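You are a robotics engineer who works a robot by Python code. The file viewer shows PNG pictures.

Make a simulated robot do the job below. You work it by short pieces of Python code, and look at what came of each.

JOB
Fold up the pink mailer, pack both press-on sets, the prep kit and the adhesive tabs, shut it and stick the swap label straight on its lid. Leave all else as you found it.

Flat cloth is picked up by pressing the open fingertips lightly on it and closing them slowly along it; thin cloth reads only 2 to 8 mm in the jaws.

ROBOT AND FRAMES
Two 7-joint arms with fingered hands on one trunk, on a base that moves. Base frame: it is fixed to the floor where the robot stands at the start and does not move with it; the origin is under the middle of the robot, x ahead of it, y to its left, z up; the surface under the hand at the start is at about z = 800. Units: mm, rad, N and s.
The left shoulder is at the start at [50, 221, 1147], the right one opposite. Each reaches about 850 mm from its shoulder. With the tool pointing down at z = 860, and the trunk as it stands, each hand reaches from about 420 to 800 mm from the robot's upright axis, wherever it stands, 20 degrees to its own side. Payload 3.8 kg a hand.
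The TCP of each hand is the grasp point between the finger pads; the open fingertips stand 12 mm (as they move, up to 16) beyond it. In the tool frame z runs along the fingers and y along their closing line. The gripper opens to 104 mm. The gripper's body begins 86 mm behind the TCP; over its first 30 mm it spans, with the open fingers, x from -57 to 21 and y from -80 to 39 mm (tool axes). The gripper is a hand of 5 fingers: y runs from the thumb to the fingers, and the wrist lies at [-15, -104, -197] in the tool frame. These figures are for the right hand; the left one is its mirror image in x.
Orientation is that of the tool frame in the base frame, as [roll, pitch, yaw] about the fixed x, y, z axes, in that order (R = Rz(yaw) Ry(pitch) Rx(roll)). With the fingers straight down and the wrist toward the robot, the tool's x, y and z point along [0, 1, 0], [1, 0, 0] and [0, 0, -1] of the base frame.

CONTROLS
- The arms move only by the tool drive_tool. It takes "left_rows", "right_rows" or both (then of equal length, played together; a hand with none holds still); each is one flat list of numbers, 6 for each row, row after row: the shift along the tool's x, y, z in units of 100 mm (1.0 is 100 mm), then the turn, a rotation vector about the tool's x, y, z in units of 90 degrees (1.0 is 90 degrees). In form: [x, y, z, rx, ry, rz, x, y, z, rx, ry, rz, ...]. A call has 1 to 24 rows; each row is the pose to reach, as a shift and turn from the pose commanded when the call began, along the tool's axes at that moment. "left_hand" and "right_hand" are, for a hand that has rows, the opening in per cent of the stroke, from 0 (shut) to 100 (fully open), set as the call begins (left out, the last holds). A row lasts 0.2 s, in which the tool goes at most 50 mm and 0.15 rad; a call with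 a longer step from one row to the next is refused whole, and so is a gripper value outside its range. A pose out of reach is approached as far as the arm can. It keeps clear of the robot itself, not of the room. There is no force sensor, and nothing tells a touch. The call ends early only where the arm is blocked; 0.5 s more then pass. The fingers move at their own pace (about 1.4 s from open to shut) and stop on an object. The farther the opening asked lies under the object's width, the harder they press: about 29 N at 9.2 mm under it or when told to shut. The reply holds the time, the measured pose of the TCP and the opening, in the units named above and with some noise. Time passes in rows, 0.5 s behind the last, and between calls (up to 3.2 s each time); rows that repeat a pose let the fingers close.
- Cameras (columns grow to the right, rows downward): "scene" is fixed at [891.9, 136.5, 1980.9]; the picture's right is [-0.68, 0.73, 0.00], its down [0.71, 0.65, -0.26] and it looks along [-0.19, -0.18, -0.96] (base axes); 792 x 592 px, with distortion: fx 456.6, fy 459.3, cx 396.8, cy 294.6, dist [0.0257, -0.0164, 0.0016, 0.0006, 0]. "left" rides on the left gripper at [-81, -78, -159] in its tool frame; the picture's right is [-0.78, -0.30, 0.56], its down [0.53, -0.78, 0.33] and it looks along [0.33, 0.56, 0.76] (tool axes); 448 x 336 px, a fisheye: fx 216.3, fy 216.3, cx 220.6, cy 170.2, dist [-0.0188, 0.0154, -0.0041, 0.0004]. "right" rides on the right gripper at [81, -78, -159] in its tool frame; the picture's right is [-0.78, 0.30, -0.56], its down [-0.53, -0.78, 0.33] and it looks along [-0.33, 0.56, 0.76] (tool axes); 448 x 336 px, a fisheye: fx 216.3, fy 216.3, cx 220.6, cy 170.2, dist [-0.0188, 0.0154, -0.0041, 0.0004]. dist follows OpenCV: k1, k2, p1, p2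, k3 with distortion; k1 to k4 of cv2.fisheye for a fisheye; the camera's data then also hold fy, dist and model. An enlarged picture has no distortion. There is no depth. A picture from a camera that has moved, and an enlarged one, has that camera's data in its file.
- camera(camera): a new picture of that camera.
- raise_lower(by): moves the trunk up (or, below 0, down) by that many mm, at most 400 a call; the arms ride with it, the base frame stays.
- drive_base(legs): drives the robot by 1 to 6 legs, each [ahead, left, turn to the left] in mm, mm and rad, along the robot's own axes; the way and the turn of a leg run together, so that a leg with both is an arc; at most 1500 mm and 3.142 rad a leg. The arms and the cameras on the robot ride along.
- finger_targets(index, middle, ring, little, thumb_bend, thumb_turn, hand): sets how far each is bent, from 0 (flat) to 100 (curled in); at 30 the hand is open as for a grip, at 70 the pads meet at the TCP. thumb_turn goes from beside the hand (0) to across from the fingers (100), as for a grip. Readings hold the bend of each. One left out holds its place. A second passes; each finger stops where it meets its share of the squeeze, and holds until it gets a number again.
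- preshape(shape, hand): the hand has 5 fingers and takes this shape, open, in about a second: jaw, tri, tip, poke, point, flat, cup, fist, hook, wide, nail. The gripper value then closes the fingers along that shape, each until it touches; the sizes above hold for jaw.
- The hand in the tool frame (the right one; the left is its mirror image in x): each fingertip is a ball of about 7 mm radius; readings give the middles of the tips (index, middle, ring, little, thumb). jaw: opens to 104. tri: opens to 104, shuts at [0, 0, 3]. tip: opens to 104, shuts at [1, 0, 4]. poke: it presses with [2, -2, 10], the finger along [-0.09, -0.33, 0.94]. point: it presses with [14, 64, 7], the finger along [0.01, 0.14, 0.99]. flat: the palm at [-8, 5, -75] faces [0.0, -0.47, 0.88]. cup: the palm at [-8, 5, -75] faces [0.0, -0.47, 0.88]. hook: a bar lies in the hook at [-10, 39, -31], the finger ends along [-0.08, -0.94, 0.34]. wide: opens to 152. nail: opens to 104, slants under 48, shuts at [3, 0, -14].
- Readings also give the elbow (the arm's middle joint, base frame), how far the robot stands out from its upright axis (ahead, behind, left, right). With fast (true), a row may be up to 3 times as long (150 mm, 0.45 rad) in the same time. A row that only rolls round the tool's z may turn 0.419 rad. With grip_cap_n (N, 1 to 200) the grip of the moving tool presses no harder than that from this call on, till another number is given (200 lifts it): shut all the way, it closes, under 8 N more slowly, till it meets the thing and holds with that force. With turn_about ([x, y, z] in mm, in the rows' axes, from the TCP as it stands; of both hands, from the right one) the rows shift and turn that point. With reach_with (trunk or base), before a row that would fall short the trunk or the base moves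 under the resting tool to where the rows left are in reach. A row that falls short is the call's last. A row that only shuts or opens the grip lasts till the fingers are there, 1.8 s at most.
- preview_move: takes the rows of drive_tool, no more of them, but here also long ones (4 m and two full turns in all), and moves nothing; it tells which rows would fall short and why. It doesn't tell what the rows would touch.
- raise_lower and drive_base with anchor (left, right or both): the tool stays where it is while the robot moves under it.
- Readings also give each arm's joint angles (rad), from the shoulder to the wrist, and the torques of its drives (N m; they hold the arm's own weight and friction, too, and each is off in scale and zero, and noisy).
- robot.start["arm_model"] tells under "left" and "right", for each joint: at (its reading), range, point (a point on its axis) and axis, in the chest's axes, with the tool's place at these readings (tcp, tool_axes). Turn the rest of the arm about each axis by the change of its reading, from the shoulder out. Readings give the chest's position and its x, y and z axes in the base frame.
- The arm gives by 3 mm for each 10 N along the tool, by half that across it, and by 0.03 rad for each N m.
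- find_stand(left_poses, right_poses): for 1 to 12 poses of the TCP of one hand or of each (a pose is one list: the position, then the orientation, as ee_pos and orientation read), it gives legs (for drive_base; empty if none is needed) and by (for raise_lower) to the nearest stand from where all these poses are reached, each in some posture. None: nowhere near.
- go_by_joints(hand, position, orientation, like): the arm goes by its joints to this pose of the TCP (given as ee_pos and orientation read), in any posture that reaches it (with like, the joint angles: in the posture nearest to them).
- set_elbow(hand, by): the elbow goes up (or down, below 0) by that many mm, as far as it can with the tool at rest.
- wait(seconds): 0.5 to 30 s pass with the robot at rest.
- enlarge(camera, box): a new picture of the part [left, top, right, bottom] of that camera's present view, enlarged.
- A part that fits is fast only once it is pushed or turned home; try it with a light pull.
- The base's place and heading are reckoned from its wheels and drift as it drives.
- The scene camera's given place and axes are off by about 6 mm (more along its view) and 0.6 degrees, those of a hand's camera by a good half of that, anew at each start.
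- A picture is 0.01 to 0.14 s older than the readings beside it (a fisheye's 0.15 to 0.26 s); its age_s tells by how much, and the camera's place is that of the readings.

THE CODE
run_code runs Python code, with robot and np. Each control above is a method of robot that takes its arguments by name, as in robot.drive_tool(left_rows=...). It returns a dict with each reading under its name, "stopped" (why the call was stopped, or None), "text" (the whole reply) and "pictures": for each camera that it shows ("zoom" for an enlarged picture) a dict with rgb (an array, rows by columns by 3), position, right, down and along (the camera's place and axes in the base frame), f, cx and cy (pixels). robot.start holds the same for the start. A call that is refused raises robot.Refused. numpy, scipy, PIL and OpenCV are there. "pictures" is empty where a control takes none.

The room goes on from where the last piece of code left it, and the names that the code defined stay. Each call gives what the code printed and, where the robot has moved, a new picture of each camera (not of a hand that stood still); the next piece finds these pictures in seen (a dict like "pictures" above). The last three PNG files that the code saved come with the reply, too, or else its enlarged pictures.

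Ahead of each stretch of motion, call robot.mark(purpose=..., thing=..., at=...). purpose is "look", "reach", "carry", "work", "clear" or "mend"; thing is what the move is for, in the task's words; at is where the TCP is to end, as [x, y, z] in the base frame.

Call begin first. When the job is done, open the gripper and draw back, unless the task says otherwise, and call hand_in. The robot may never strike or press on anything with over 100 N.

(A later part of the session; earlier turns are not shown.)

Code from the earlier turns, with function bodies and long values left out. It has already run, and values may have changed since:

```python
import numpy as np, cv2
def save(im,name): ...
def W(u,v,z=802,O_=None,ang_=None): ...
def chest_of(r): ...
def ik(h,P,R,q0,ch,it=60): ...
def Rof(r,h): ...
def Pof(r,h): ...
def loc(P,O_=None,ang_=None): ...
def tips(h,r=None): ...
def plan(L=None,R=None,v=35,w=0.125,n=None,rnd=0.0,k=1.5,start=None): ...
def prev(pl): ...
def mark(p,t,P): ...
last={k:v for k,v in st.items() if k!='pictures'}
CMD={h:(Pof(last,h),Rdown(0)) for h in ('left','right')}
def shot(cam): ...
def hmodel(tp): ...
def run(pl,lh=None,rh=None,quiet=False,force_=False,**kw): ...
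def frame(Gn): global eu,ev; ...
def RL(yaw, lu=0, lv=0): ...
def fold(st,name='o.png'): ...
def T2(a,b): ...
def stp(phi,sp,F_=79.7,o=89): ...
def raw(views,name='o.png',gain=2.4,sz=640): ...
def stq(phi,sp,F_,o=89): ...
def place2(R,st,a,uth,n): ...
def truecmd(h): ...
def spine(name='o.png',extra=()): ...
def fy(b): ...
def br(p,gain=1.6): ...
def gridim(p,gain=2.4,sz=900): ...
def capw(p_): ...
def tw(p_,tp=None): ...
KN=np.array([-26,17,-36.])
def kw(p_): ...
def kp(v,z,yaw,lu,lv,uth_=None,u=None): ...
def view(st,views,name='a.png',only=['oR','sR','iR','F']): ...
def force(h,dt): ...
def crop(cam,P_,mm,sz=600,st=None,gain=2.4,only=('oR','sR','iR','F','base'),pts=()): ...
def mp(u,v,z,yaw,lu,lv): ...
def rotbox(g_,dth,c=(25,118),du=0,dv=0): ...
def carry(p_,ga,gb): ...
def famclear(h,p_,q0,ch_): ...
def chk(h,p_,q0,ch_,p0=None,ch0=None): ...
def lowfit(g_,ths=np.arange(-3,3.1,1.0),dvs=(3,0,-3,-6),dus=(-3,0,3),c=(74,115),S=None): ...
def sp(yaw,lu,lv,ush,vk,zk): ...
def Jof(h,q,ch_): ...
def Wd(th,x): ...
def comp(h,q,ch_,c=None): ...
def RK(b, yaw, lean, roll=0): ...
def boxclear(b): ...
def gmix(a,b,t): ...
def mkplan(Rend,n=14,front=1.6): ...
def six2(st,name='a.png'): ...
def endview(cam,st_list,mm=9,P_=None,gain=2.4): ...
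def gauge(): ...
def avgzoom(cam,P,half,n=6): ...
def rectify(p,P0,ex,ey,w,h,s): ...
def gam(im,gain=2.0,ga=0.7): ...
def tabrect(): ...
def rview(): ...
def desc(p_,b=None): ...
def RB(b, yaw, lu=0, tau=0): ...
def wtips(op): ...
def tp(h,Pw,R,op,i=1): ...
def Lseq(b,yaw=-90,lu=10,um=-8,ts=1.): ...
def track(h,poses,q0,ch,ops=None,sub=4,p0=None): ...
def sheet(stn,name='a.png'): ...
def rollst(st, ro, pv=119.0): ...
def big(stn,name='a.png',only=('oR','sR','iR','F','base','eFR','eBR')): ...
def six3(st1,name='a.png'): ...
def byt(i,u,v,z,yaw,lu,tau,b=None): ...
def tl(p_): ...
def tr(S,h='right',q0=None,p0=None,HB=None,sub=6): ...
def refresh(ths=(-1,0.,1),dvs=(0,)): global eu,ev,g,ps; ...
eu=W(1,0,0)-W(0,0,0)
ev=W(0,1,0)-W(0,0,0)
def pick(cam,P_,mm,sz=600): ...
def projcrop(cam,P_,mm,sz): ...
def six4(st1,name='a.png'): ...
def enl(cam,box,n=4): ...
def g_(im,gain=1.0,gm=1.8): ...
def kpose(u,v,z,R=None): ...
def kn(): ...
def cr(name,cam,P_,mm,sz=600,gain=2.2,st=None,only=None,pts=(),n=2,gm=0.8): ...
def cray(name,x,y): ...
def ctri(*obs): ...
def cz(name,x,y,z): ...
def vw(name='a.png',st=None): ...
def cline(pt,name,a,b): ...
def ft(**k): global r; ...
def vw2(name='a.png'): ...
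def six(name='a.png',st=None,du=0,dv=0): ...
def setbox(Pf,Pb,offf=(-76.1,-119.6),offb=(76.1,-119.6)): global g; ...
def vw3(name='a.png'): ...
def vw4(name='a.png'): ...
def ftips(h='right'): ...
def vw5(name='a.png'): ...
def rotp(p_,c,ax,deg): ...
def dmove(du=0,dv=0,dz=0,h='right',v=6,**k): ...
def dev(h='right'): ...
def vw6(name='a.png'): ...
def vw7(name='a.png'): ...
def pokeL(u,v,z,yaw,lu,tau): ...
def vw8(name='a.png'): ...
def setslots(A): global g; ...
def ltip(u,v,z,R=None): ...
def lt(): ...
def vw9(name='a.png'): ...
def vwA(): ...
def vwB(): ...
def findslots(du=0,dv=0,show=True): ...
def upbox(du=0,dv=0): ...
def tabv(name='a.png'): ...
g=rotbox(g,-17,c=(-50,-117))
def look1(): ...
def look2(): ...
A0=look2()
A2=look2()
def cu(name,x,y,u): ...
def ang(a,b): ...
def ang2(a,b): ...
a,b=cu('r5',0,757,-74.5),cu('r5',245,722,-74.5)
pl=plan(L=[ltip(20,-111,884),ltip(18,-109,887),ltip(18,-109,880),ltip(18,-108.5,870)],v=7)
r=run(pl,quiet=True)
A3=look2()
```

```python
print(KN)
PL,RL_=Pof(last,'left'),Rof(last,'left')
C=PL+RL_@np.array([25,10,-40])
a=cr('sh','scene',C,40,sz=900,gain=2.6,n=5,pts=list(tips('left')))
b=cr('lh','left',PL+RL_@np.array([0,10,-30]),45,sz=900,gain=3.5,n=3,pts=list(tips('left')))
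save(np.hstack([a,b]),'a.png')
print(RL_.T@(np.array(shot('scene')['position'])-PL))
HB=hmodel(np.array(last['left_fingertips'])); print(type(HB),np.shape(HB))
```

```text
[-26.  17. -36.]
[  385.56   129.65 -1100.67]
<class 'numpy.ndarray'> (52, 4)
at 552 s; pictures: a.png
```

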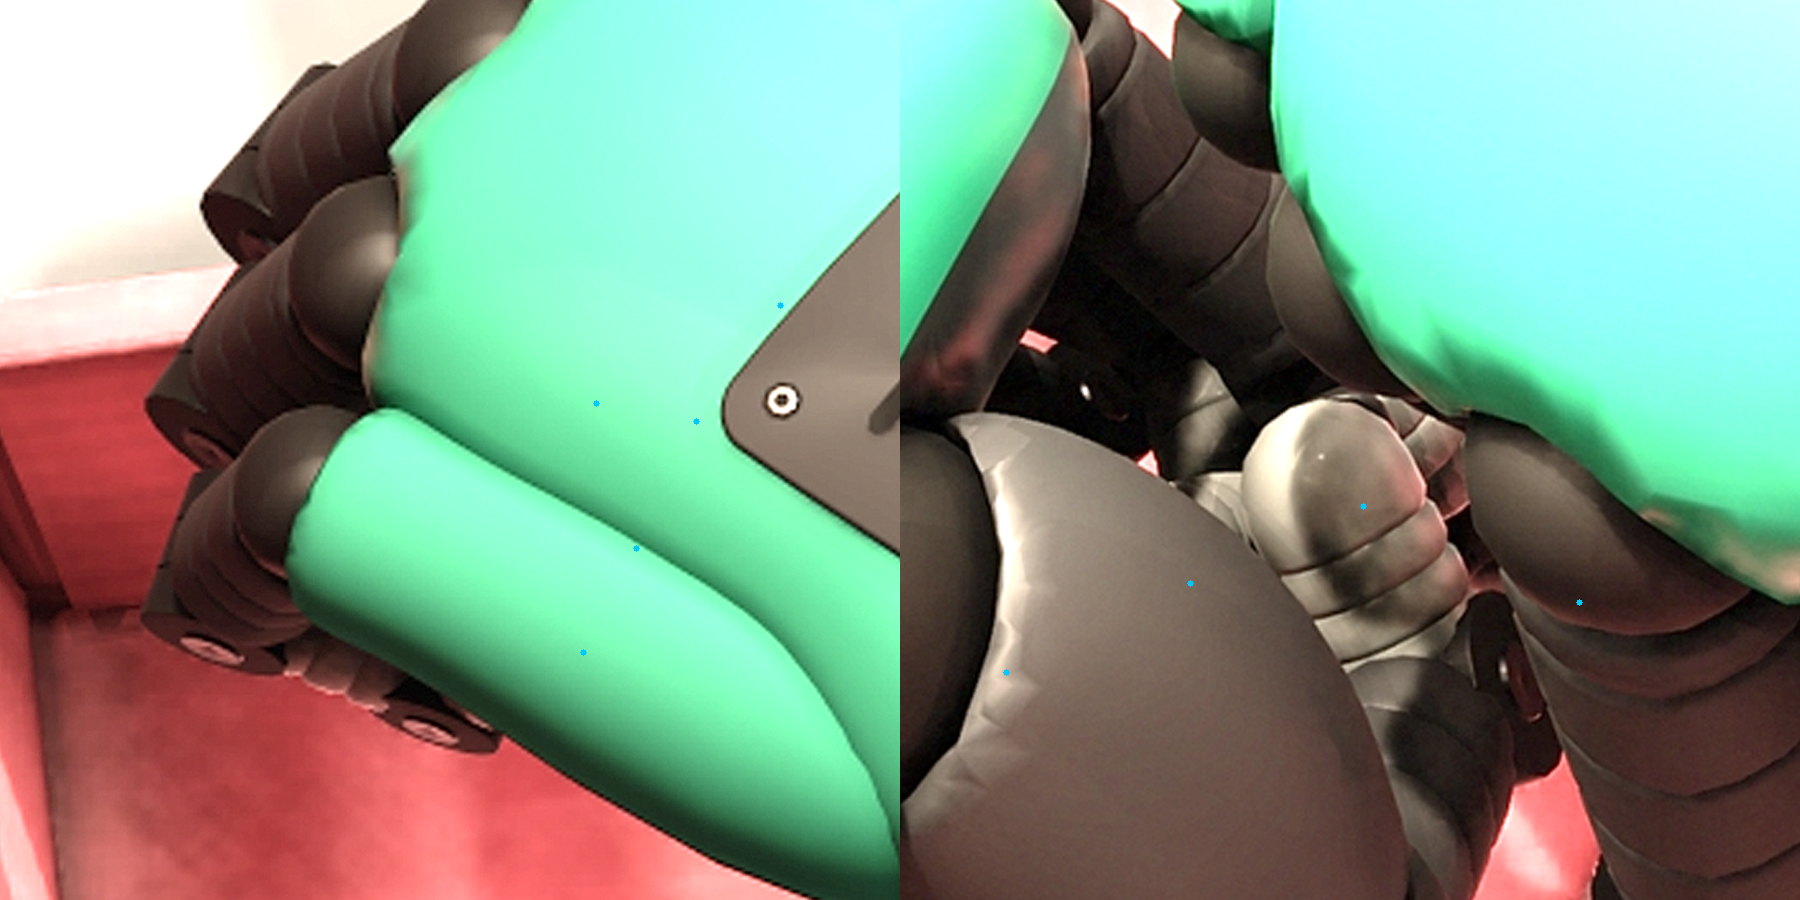

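```python
np.set_printoptions(linewidth=200,suppress=True)
print(HB.round(0).tolist())
def ct(name,x,y,h='left',ax=0,val=0):
    o,d=cray(name,x,y); P_,R_=Pof(last,h),Rof(last,h); o=R_.T@(o-P_); d=R_.T@d; return (o+d*(val-o[ax])/d[ax]).round(1)
for nm,(x,y) in dict(lPIP=(212,648),lDIP=(432,730),rPIP=(205,450),mPIP=(255,243),lMCP=(310,490),rMCP=(365,260),mMCP=(480,30)).items():
    print(nm,[ct('sh',x,y,ax=2,val=z).tolist() for z in (-30,-40,-50,-70)])
```

```text
[[-3.0, -2.0, 2.0, 8.0], [9.0, -4.0, -47.0, 8.0], [25.0, -6.0, -55.0, 8.0], [37.0, -8.0, -61.0, 8.0], [-6.0, -3.0, -41.0, 8.0], [11.0, 35.0, -77.0, 11.0], [8.0, 28.0, -61.0, 10.0], [6.0, 20.0, -45.0, 10.0], [3.0, 14.0, -31.0, 9.0], [1.0, 8.0, -18.0, 8.0], [-1.0, 3.0, -7.0, 8.0], [-9.0, 37.0, -76.0, 11.0], [-5.0, 39.0, -56.0, 10.0], [-2.0, 36.0, -44.0, 10.0], [2.0, 28.0, -38.0, 9.0], [5.0, 19.0, -38.0, 8.0], [7.0, 8.0, -41.0, 8.0], [-28.0, 33.0, -78.0, 11.0], [-17.0, 32.0, -62.0, 10.0], [-7.0, 27.0, -52.0, 10.0], [3.0, 20.0, -48.0, 9.0], [11.0, 12.0, -48.0, 8.0], [18.0, 3.0, -51.0, 8.0], [-45.0, 25.0, -83.0, 11.0], [-29.0, 18.0, -79.0, 10.0], [-12.0, 12.0, -74.0, 10.0], [3.0, 6.0, -70.0, 9.0], [16.0, 1.0, -67.0, 8.0], [27.0, -4.0, -64.0, 8.0], [8.0, -15.0, -98.0, 20.0], [5.0, -31.0, -83.0, 19.0], [2.0, -38.0, -69.0, 15.0], [-0.0, -37.0, -59.0, 11.0], [-3.0, -29.0, -51.0, 10.0], [-5.0, -17.0, -45.0, 8.0], [6.0, 18.0, -87.0, 15.0], [6.0, -3.0, -98.0, 17.0], [6.0, -24.0, -110.0, 19.0], [-16.0, 18.0, -87.0, 15.0], [-16.0, -3.0, -98.0, 17.0], [-16.0, -24.0, -110.0, 19.0], [-40.0, 18.0, -87.0, 15.0], [-40.0, -3.0, -98.0, 17.0], [-40.0, -24.0, -110.0, 19.0], [-15.0, -49.0, -142.0, 39.0], [-15.0, -65.0, -158.0, 39.0], [-15.0, -80.0, -173.0, 39.0], [10.0, -104.0, -197.0, 44.0], [-40.0, -104.0, -197.0, 44.0], [84.0, -85.0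, -168.0, 25.0], [55.0, -85.0, -172.0, 12.0], [35.0, -85.0, -175.0, 12.0]]
lPIP [[50.5, 12.6, -30.0], [53.6, 13.7, -40.0], [56.8, 14.8, -50.0], [63.0, 17.0, -70.0]]
lDIP [[41.6, -6.9, -30.0], [44.8, -5.6, -40.0], [48.0, -4.3, -50.0], [54.5, -1.8, -70.0]]
rPIP [[37.8, 25.0, -30.0], [41.0, 25.9, -40.0], [44.3, 26.9, -50.0], [50.8, 28.9, -70.0]]
mPIP [[20.7, 34.2, -30.0], [24.1, 35.1, -40.0], [27.5, 36.0, -50.0], [34.3, 37.8, -70.0]]
lMCP [[33.6, 15.7, -30.0], [36.9, 16.7, -40.0], [40.1, 17.8, -50.0], [46.7, 19.9, -70.0]]
rMCP [[14.5, 26.0, -30.0], [18.0, 27.0, -40.0], [21.4, 27.9, -50.0], [28.4, 29.9, -70.0]]
mMCP [[-8.7, 32.5, -30.0], [-5.0, 33.4, -40.0], [-1.4, 34.3, -50.0], [6.0, 36.1, -70.0]]
at 552 s; pictures: none, as the robot has not moved
```

```python
ok=upbox(); print(ok,g['x'],g['y'],g['th'])
CP=np.array([11,25,-19.])
def cpose(u,v,z,yaw=-90,lu=0,tau=0):
    R=RB(g,yaw,lu,tau); return (W(u,v,z)-R@CP,R)
print(np.round(np.array([eu,ev,[0,0,1]])@cpose(0,0,0)[1],2))
print(lt(),loc(tips('right')).round(1))
P0,R0=CMD['left']
pl=plan(L=[(P0+8*ev+[0,0,4],R0),cpose(25,-112.5,890),cpose(25,-112.5,860)],v=12)
prev(pl)
ch=chest_of(last); q=np.array(last['left_joint angles'])
for P,R in pl['left']: q,e=ik('left',P,R,q,ch)
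print(q.round(2),e,len(pl['left']))
```

```text
sep 78.6
dth -0.83 centre moved [ 2.6 -2. ]
True 707.5606449125631 -63.578163922150054 -39.71335746185892
[[ 1.  0.  0.]
 [ 0. -1.  0.]
 [ 0.  0. -1.]]
[  15.3 -104.   869. ] [[ -51.8 -105.1  843.3]
 [ -35.  -105.5  852.3]
 [ -50.5 -133.9  918.6]
 [ -44.8 -140.1  925.5]
 [ -53.  -125.3  848.7]]
PREVIEW left hand would fall short: row 3, 4, 5, 6, 7, 8, 9, 10, 11, 12 (row 3: the arm is stretched; short by 1.0 mm and 0.087 rad; the last pose is in reach with the trunk moved by -200.0 mm; with reach_with the robot looks for a place from which the rows are in reach)
left fingertips at the last pose, as now bent (base frame): [[661.0, -136.0, 839.0], [672.0, -143.0, 888.0], [686.0, -150.0, 896.0], [696.0, -157.0, 902.0], [660.0, -134.0, 882.0]]
[ 1.25  0.16 -1.23  0.39  1.8  -1.47 -1.8 ] 0.34463654239607966 12
at 552 s; pictures: scene, s.png
```

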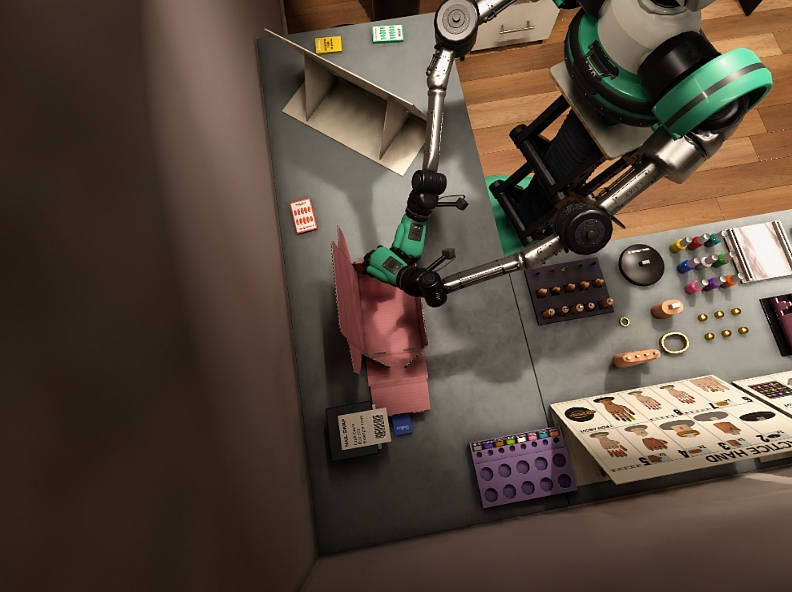

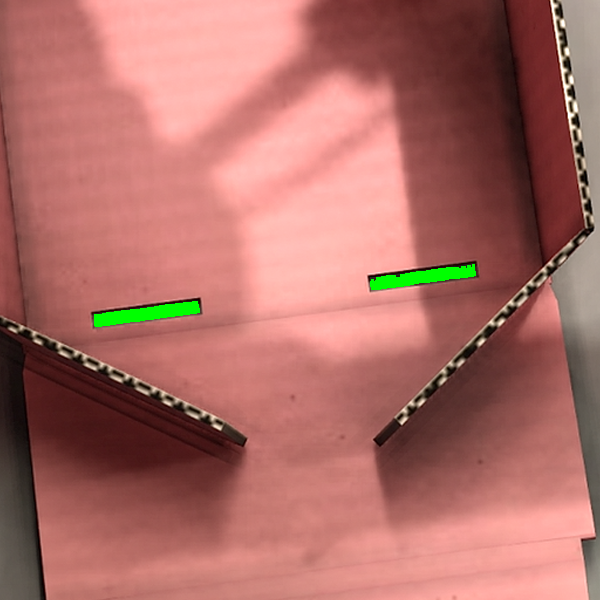

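```python
c=cr('s5','scene',W(62,-114,878),16,sz=470,gain=2.2,n=6,pts=[W(u,v,878) for u in (40,74) for v in (-112,-118.5)])
b=cr('s3','scene',W(0,112,804),70,sz=700,gain=1.8,n=4,pts=[W(u,v,804) for u in (-54,-25,25,54) for v in (110,114.2)])
save(np.hstack([np.vstack([c,A0[:230,940:1410]]),b]),'a.png')
print(loc(cz('s5',200,277,878)))
```

```text
[  64.71 -111.29  878.  ]
at 552 s; pictures: a.png
```

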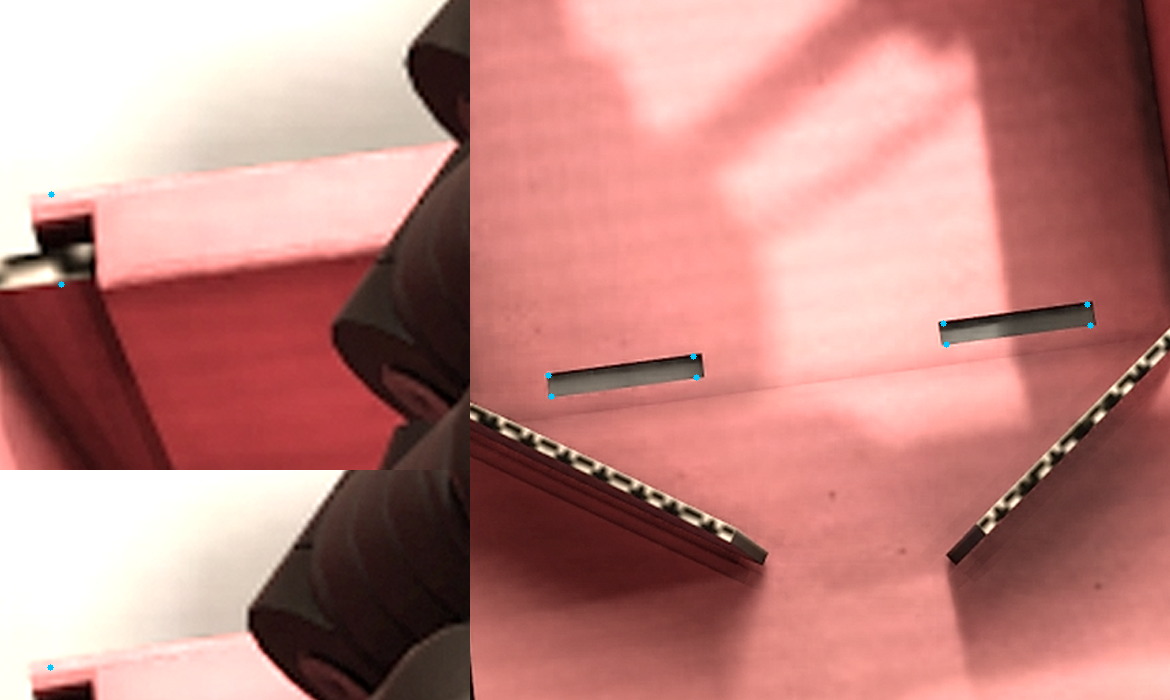

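```python
mark('mend','right side wall ridge of the mailer',ltip(20,-112,880)[0])
pl=plan(L=[ltip(17,-99,872),ltip(18,-99,890),ltip(20,-112,892),ltip(20,-112,886.5)],v=12)
r=run(pl,quiet=True); print(lt(),dev('left'))
r=dmove(0,0,-11.5,h='left',v=5)
print(lt(),dev('left'),dev('right'),r['left_fingertips'][0])
A3=look2(); save(np.vstack([A2,A3]),'a.png')
```

```text
[  19.9 -112.7  885.4] [-0.4 -0.1 -1.1]
[  20.3 -112.1  882.4] [-0.   0.5  7.3] [ 0.6  0.  -1.4] [-1.9, 0.1, 3.0]
at 555 s; pictures: scene, left, a.png
```

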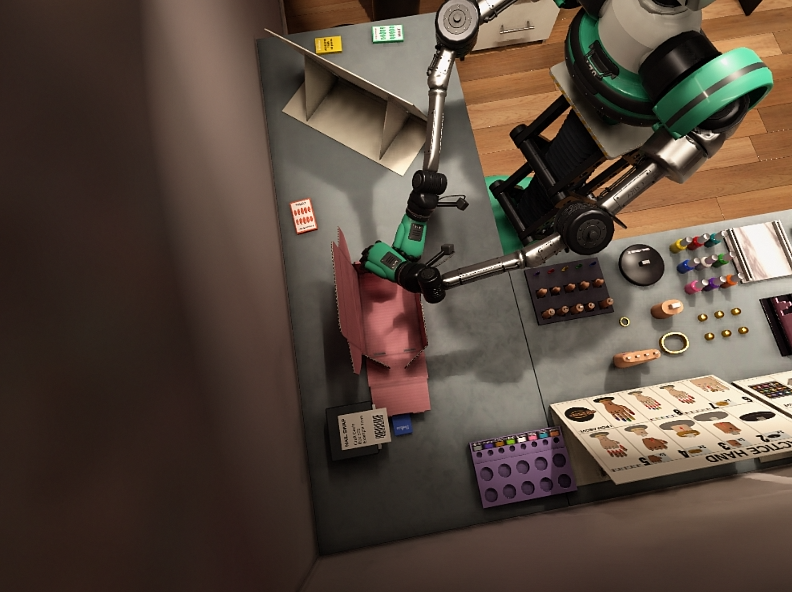

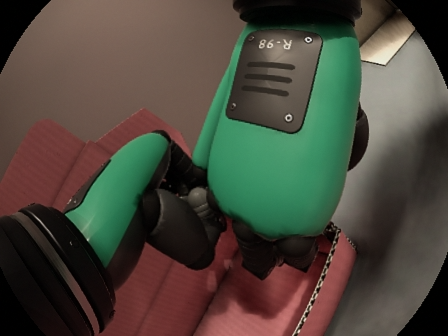

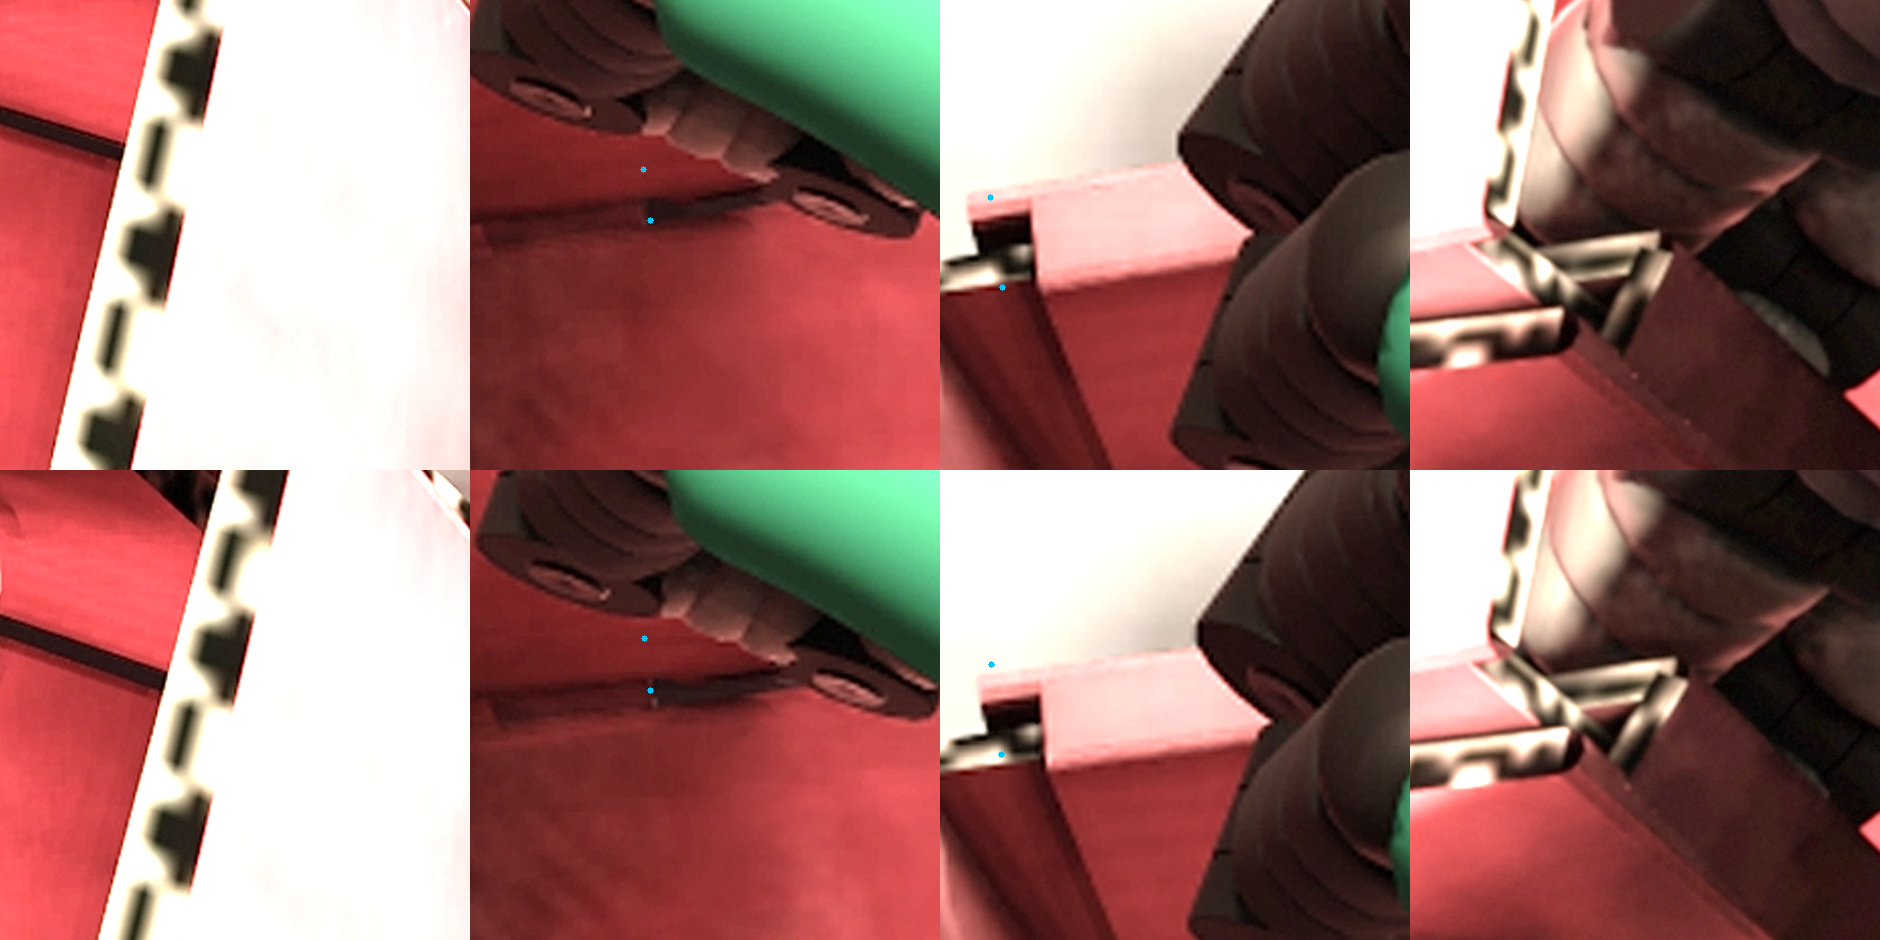

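```python
mark('work','right side wall of the mailer, tabs into slots',ltip(20,-112,878)[0])
r=dmove(0,0,-4,h='left',v=5)
print(lt(),dev('left'),r['right_bend'])
ft(thumb_bend=73)
print(lt(),dev('left'),r['left_fingertips'][0])
A4=look2(); save(np.vstack([A3,A4]),'a.png')
```

```text
[  19.4 -112.1  883.1] [ 0.2 -0.7 12.6] [58.0, 58.0, 100.0, 100.0, 75.0, 100.0]
bend [57.0, 57.0, 100.0, 100.0, 72.0, 100.0] dev [-0.5  0.7 -0.4] KN [ -39.2 -111.8  894.8] tips [[-52.0, -104.0, 844.0], [-36.0, -104.0, 852.0], [-52.0, -129.0, 848.0]]
[  20.9 -113.1  883.6] [-0.3  0.3 11.9] [-1.8, 1.4, 2.8]
at 557 s; pictures: scene, right, a.png
```

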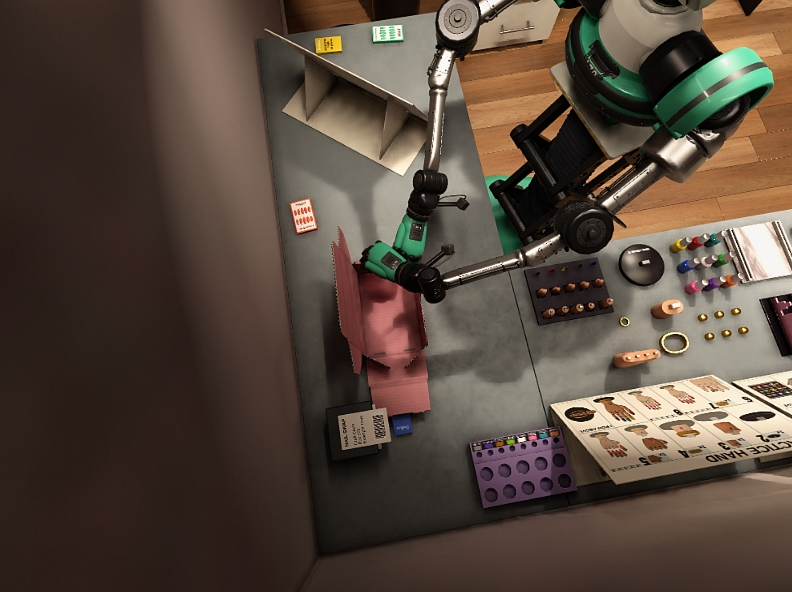

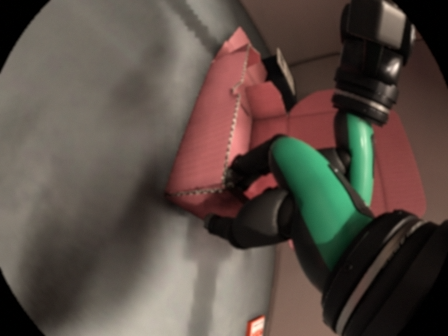

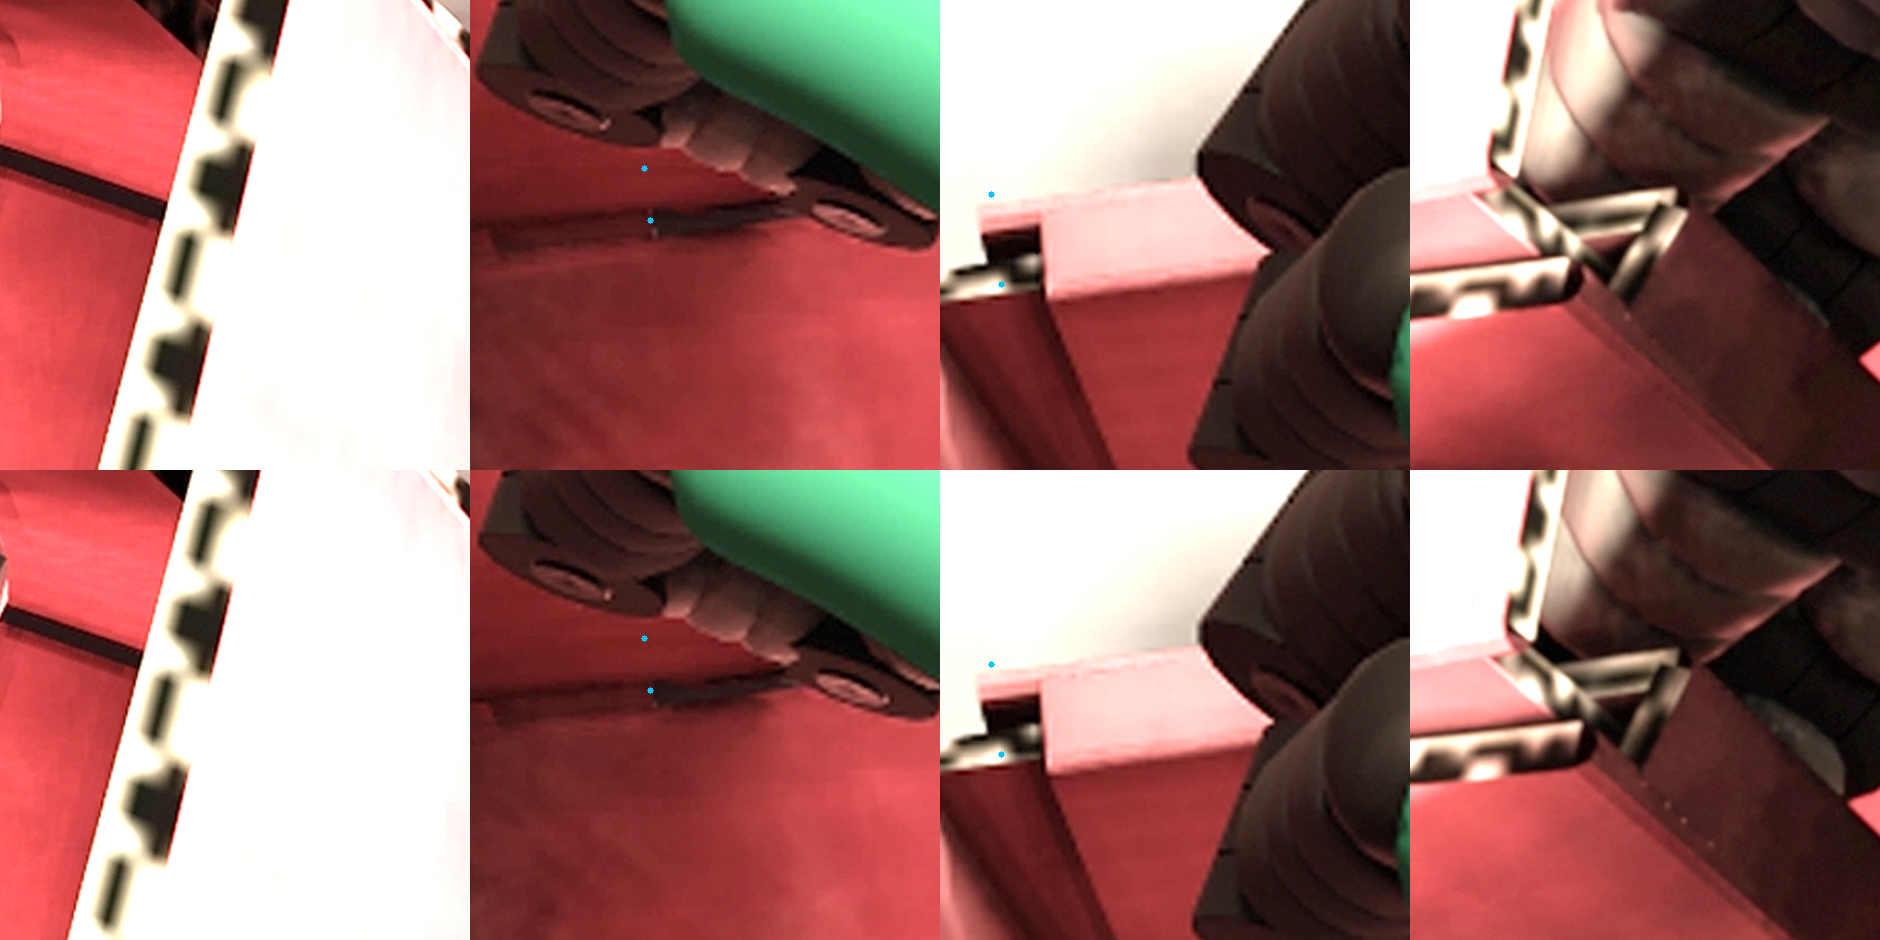

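```python
d=cr('r5','right',W(-72,-115,876),10,sz=900,gain=3.2,n=6)
e=cr('r6','right',W(-62,-118,850),35,sz=900,gain=2.4,n=3)
save(np.hstack([d,e]),'a.png')
```

```text
at 557 s; pictures: a.png
```

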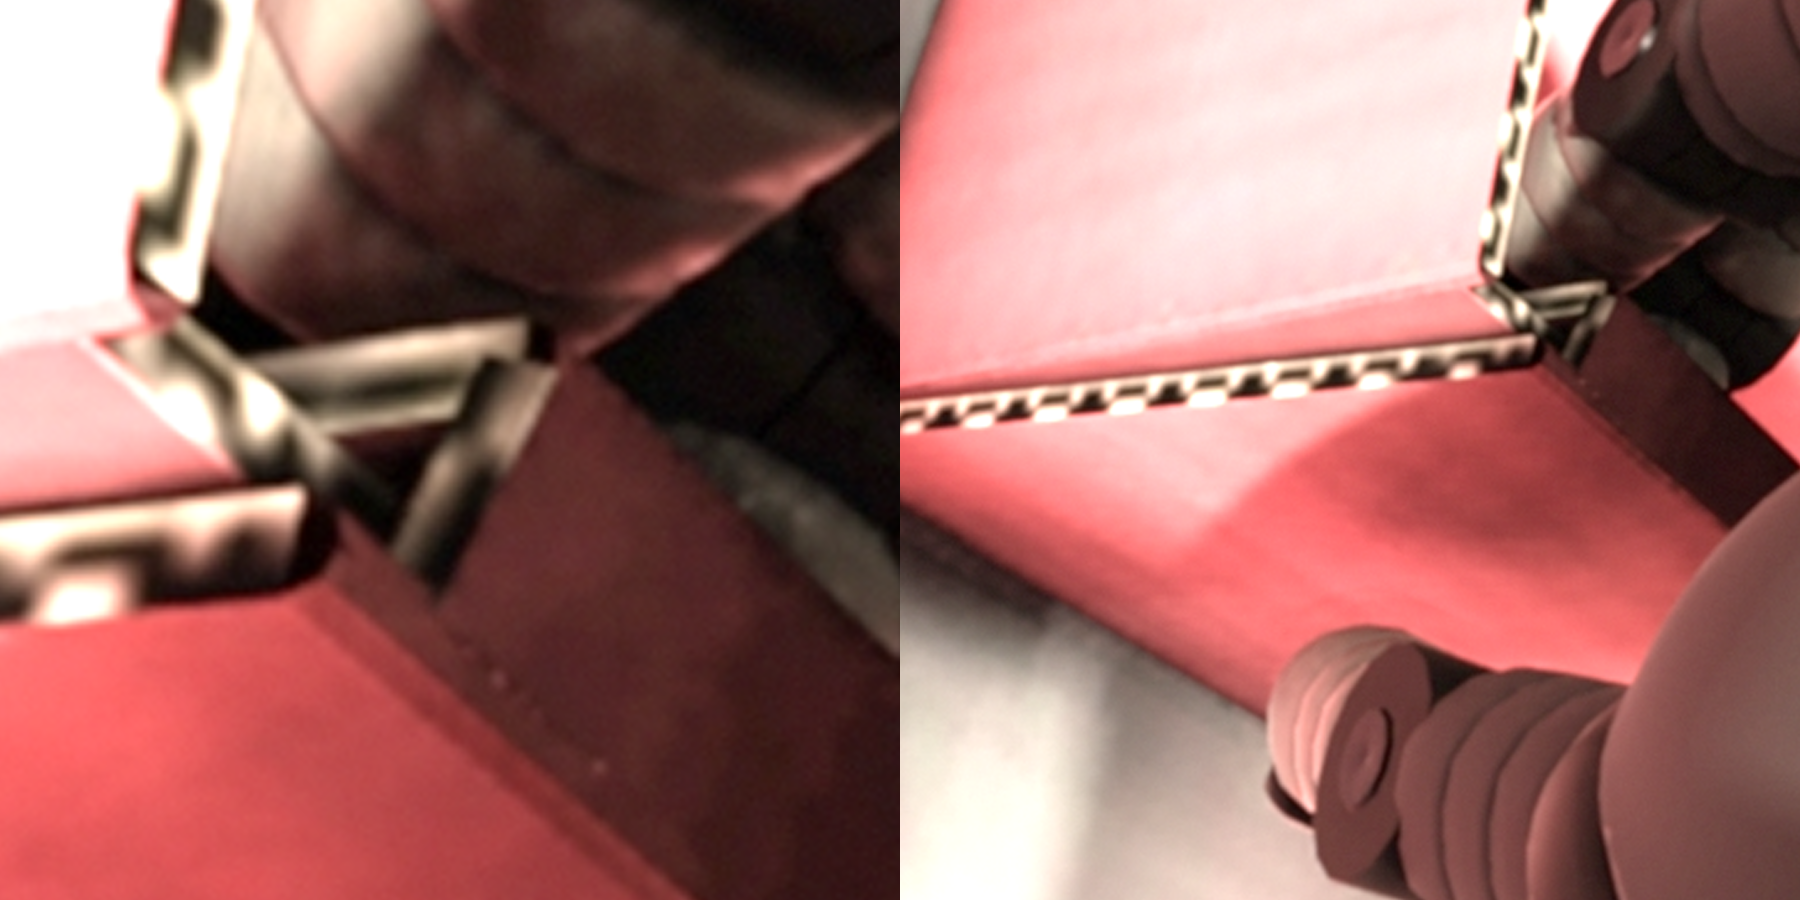

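```python
r=dmove(0,0.9,0,h='right',v=2)
print(lt(),dev('left'),dev('right'),loc(tips('right'))[[0,1,4]].round(1))
A5=look2(); save(np.vstack([A4,A5]),'a.png')
```

```text
[  21.6 -114.5  882.4] [ 0.   0.1 11.6] [-0.7 -0.9  0.5] [[ -52.4 -104.6  844.4]
 [ -35.5 -105.4  852.6]
 [ -52.  -129.   850.1]]
at 558 s; pictures: scene, a.png
```

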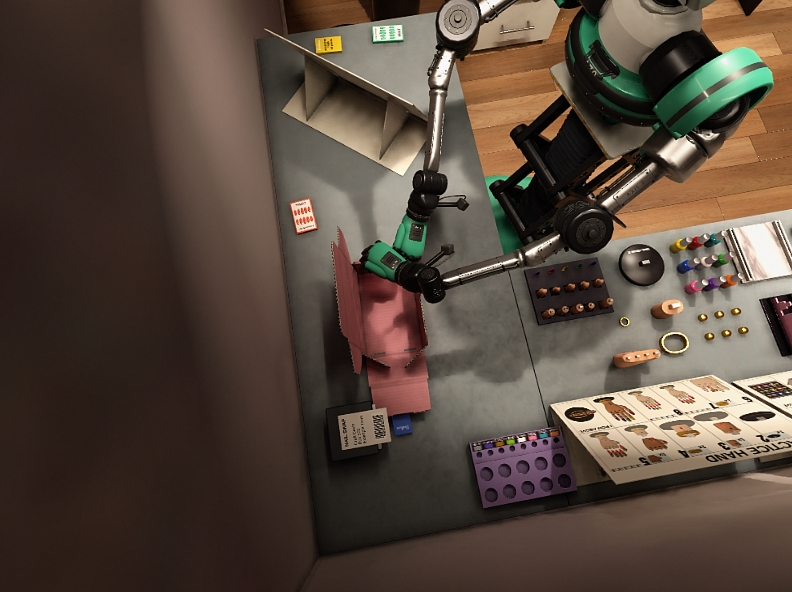

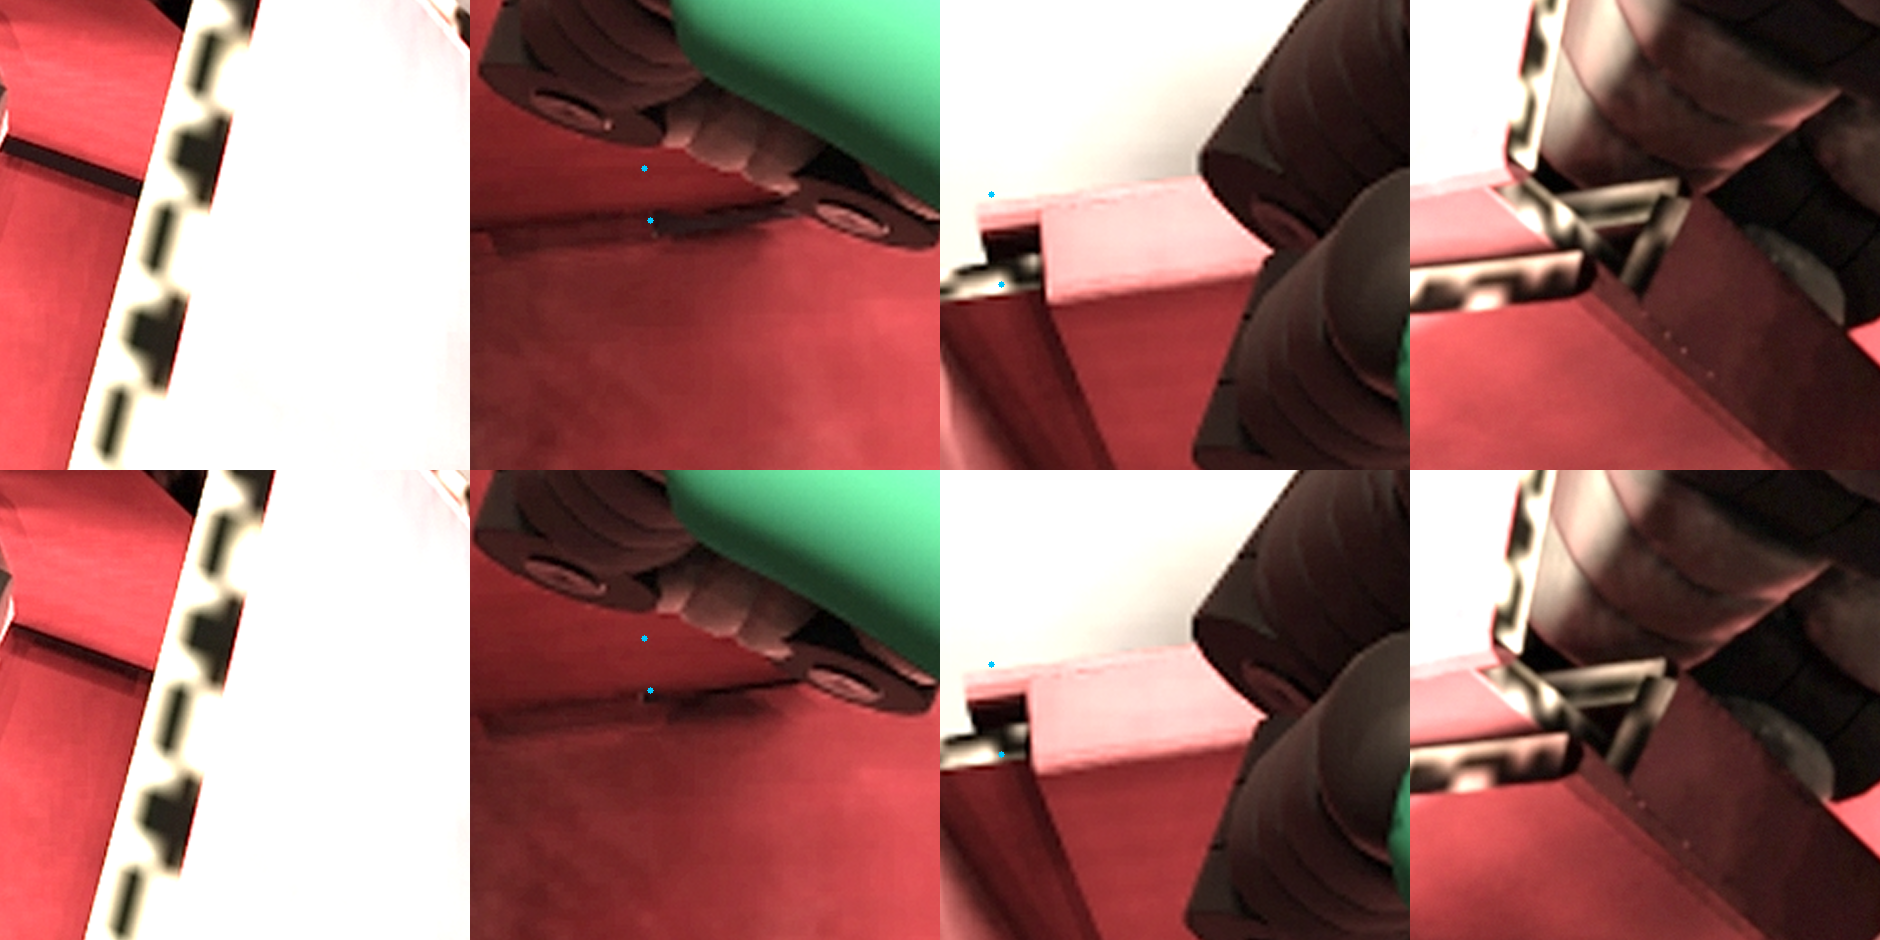

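```python
r=dmove(-2.5,2,-9,h='left',v=5)
print(r['stopped'],lt(),dev('left'),dev('right'),r['left_fingertips'][0])
A6=look2(); save(np.vstack([A5,A6]),'a.png')
```

```text
None [  23.2 -116.3  882.3] [ 1.1 -2.3 19.3] [-0.9 -0.9 -0.9] [-1.0, 5.4, 4.3]
at 560 s; pictures: scene, a.png
```

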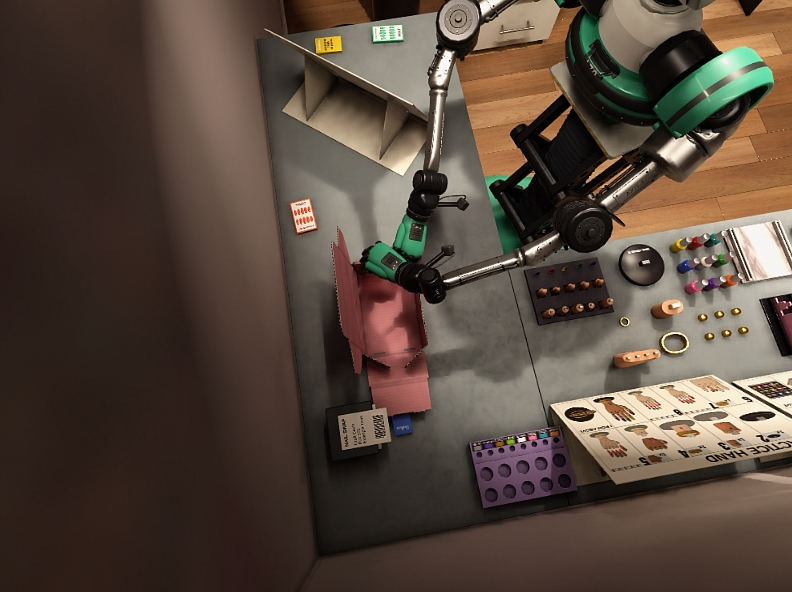

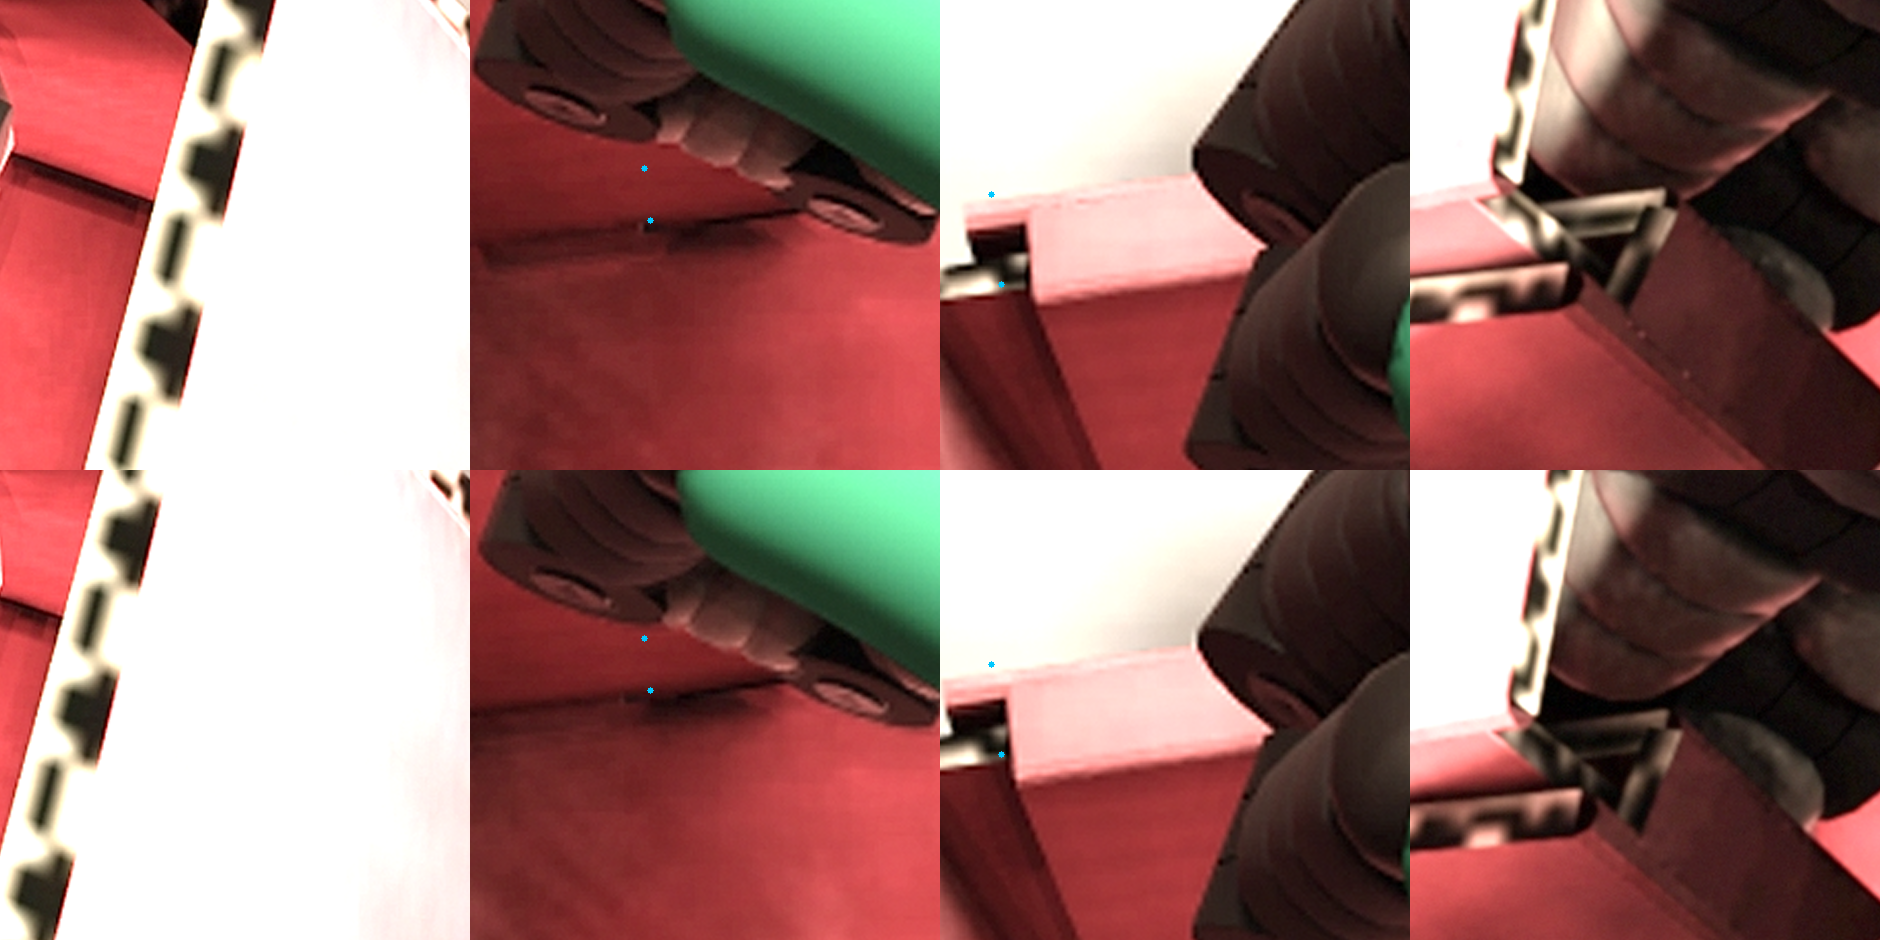

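```python
d=cr('r5','right',W(-72,-115,876),10,sz=900,gain=3.6,n=6)
e=cr('l6','left',W(-38,-108,806),16,sz=900,gain=4,n=6)
save(np.hstack([d,e]),'a.png')
```

```text
at 560 s; pictures: a.png
```

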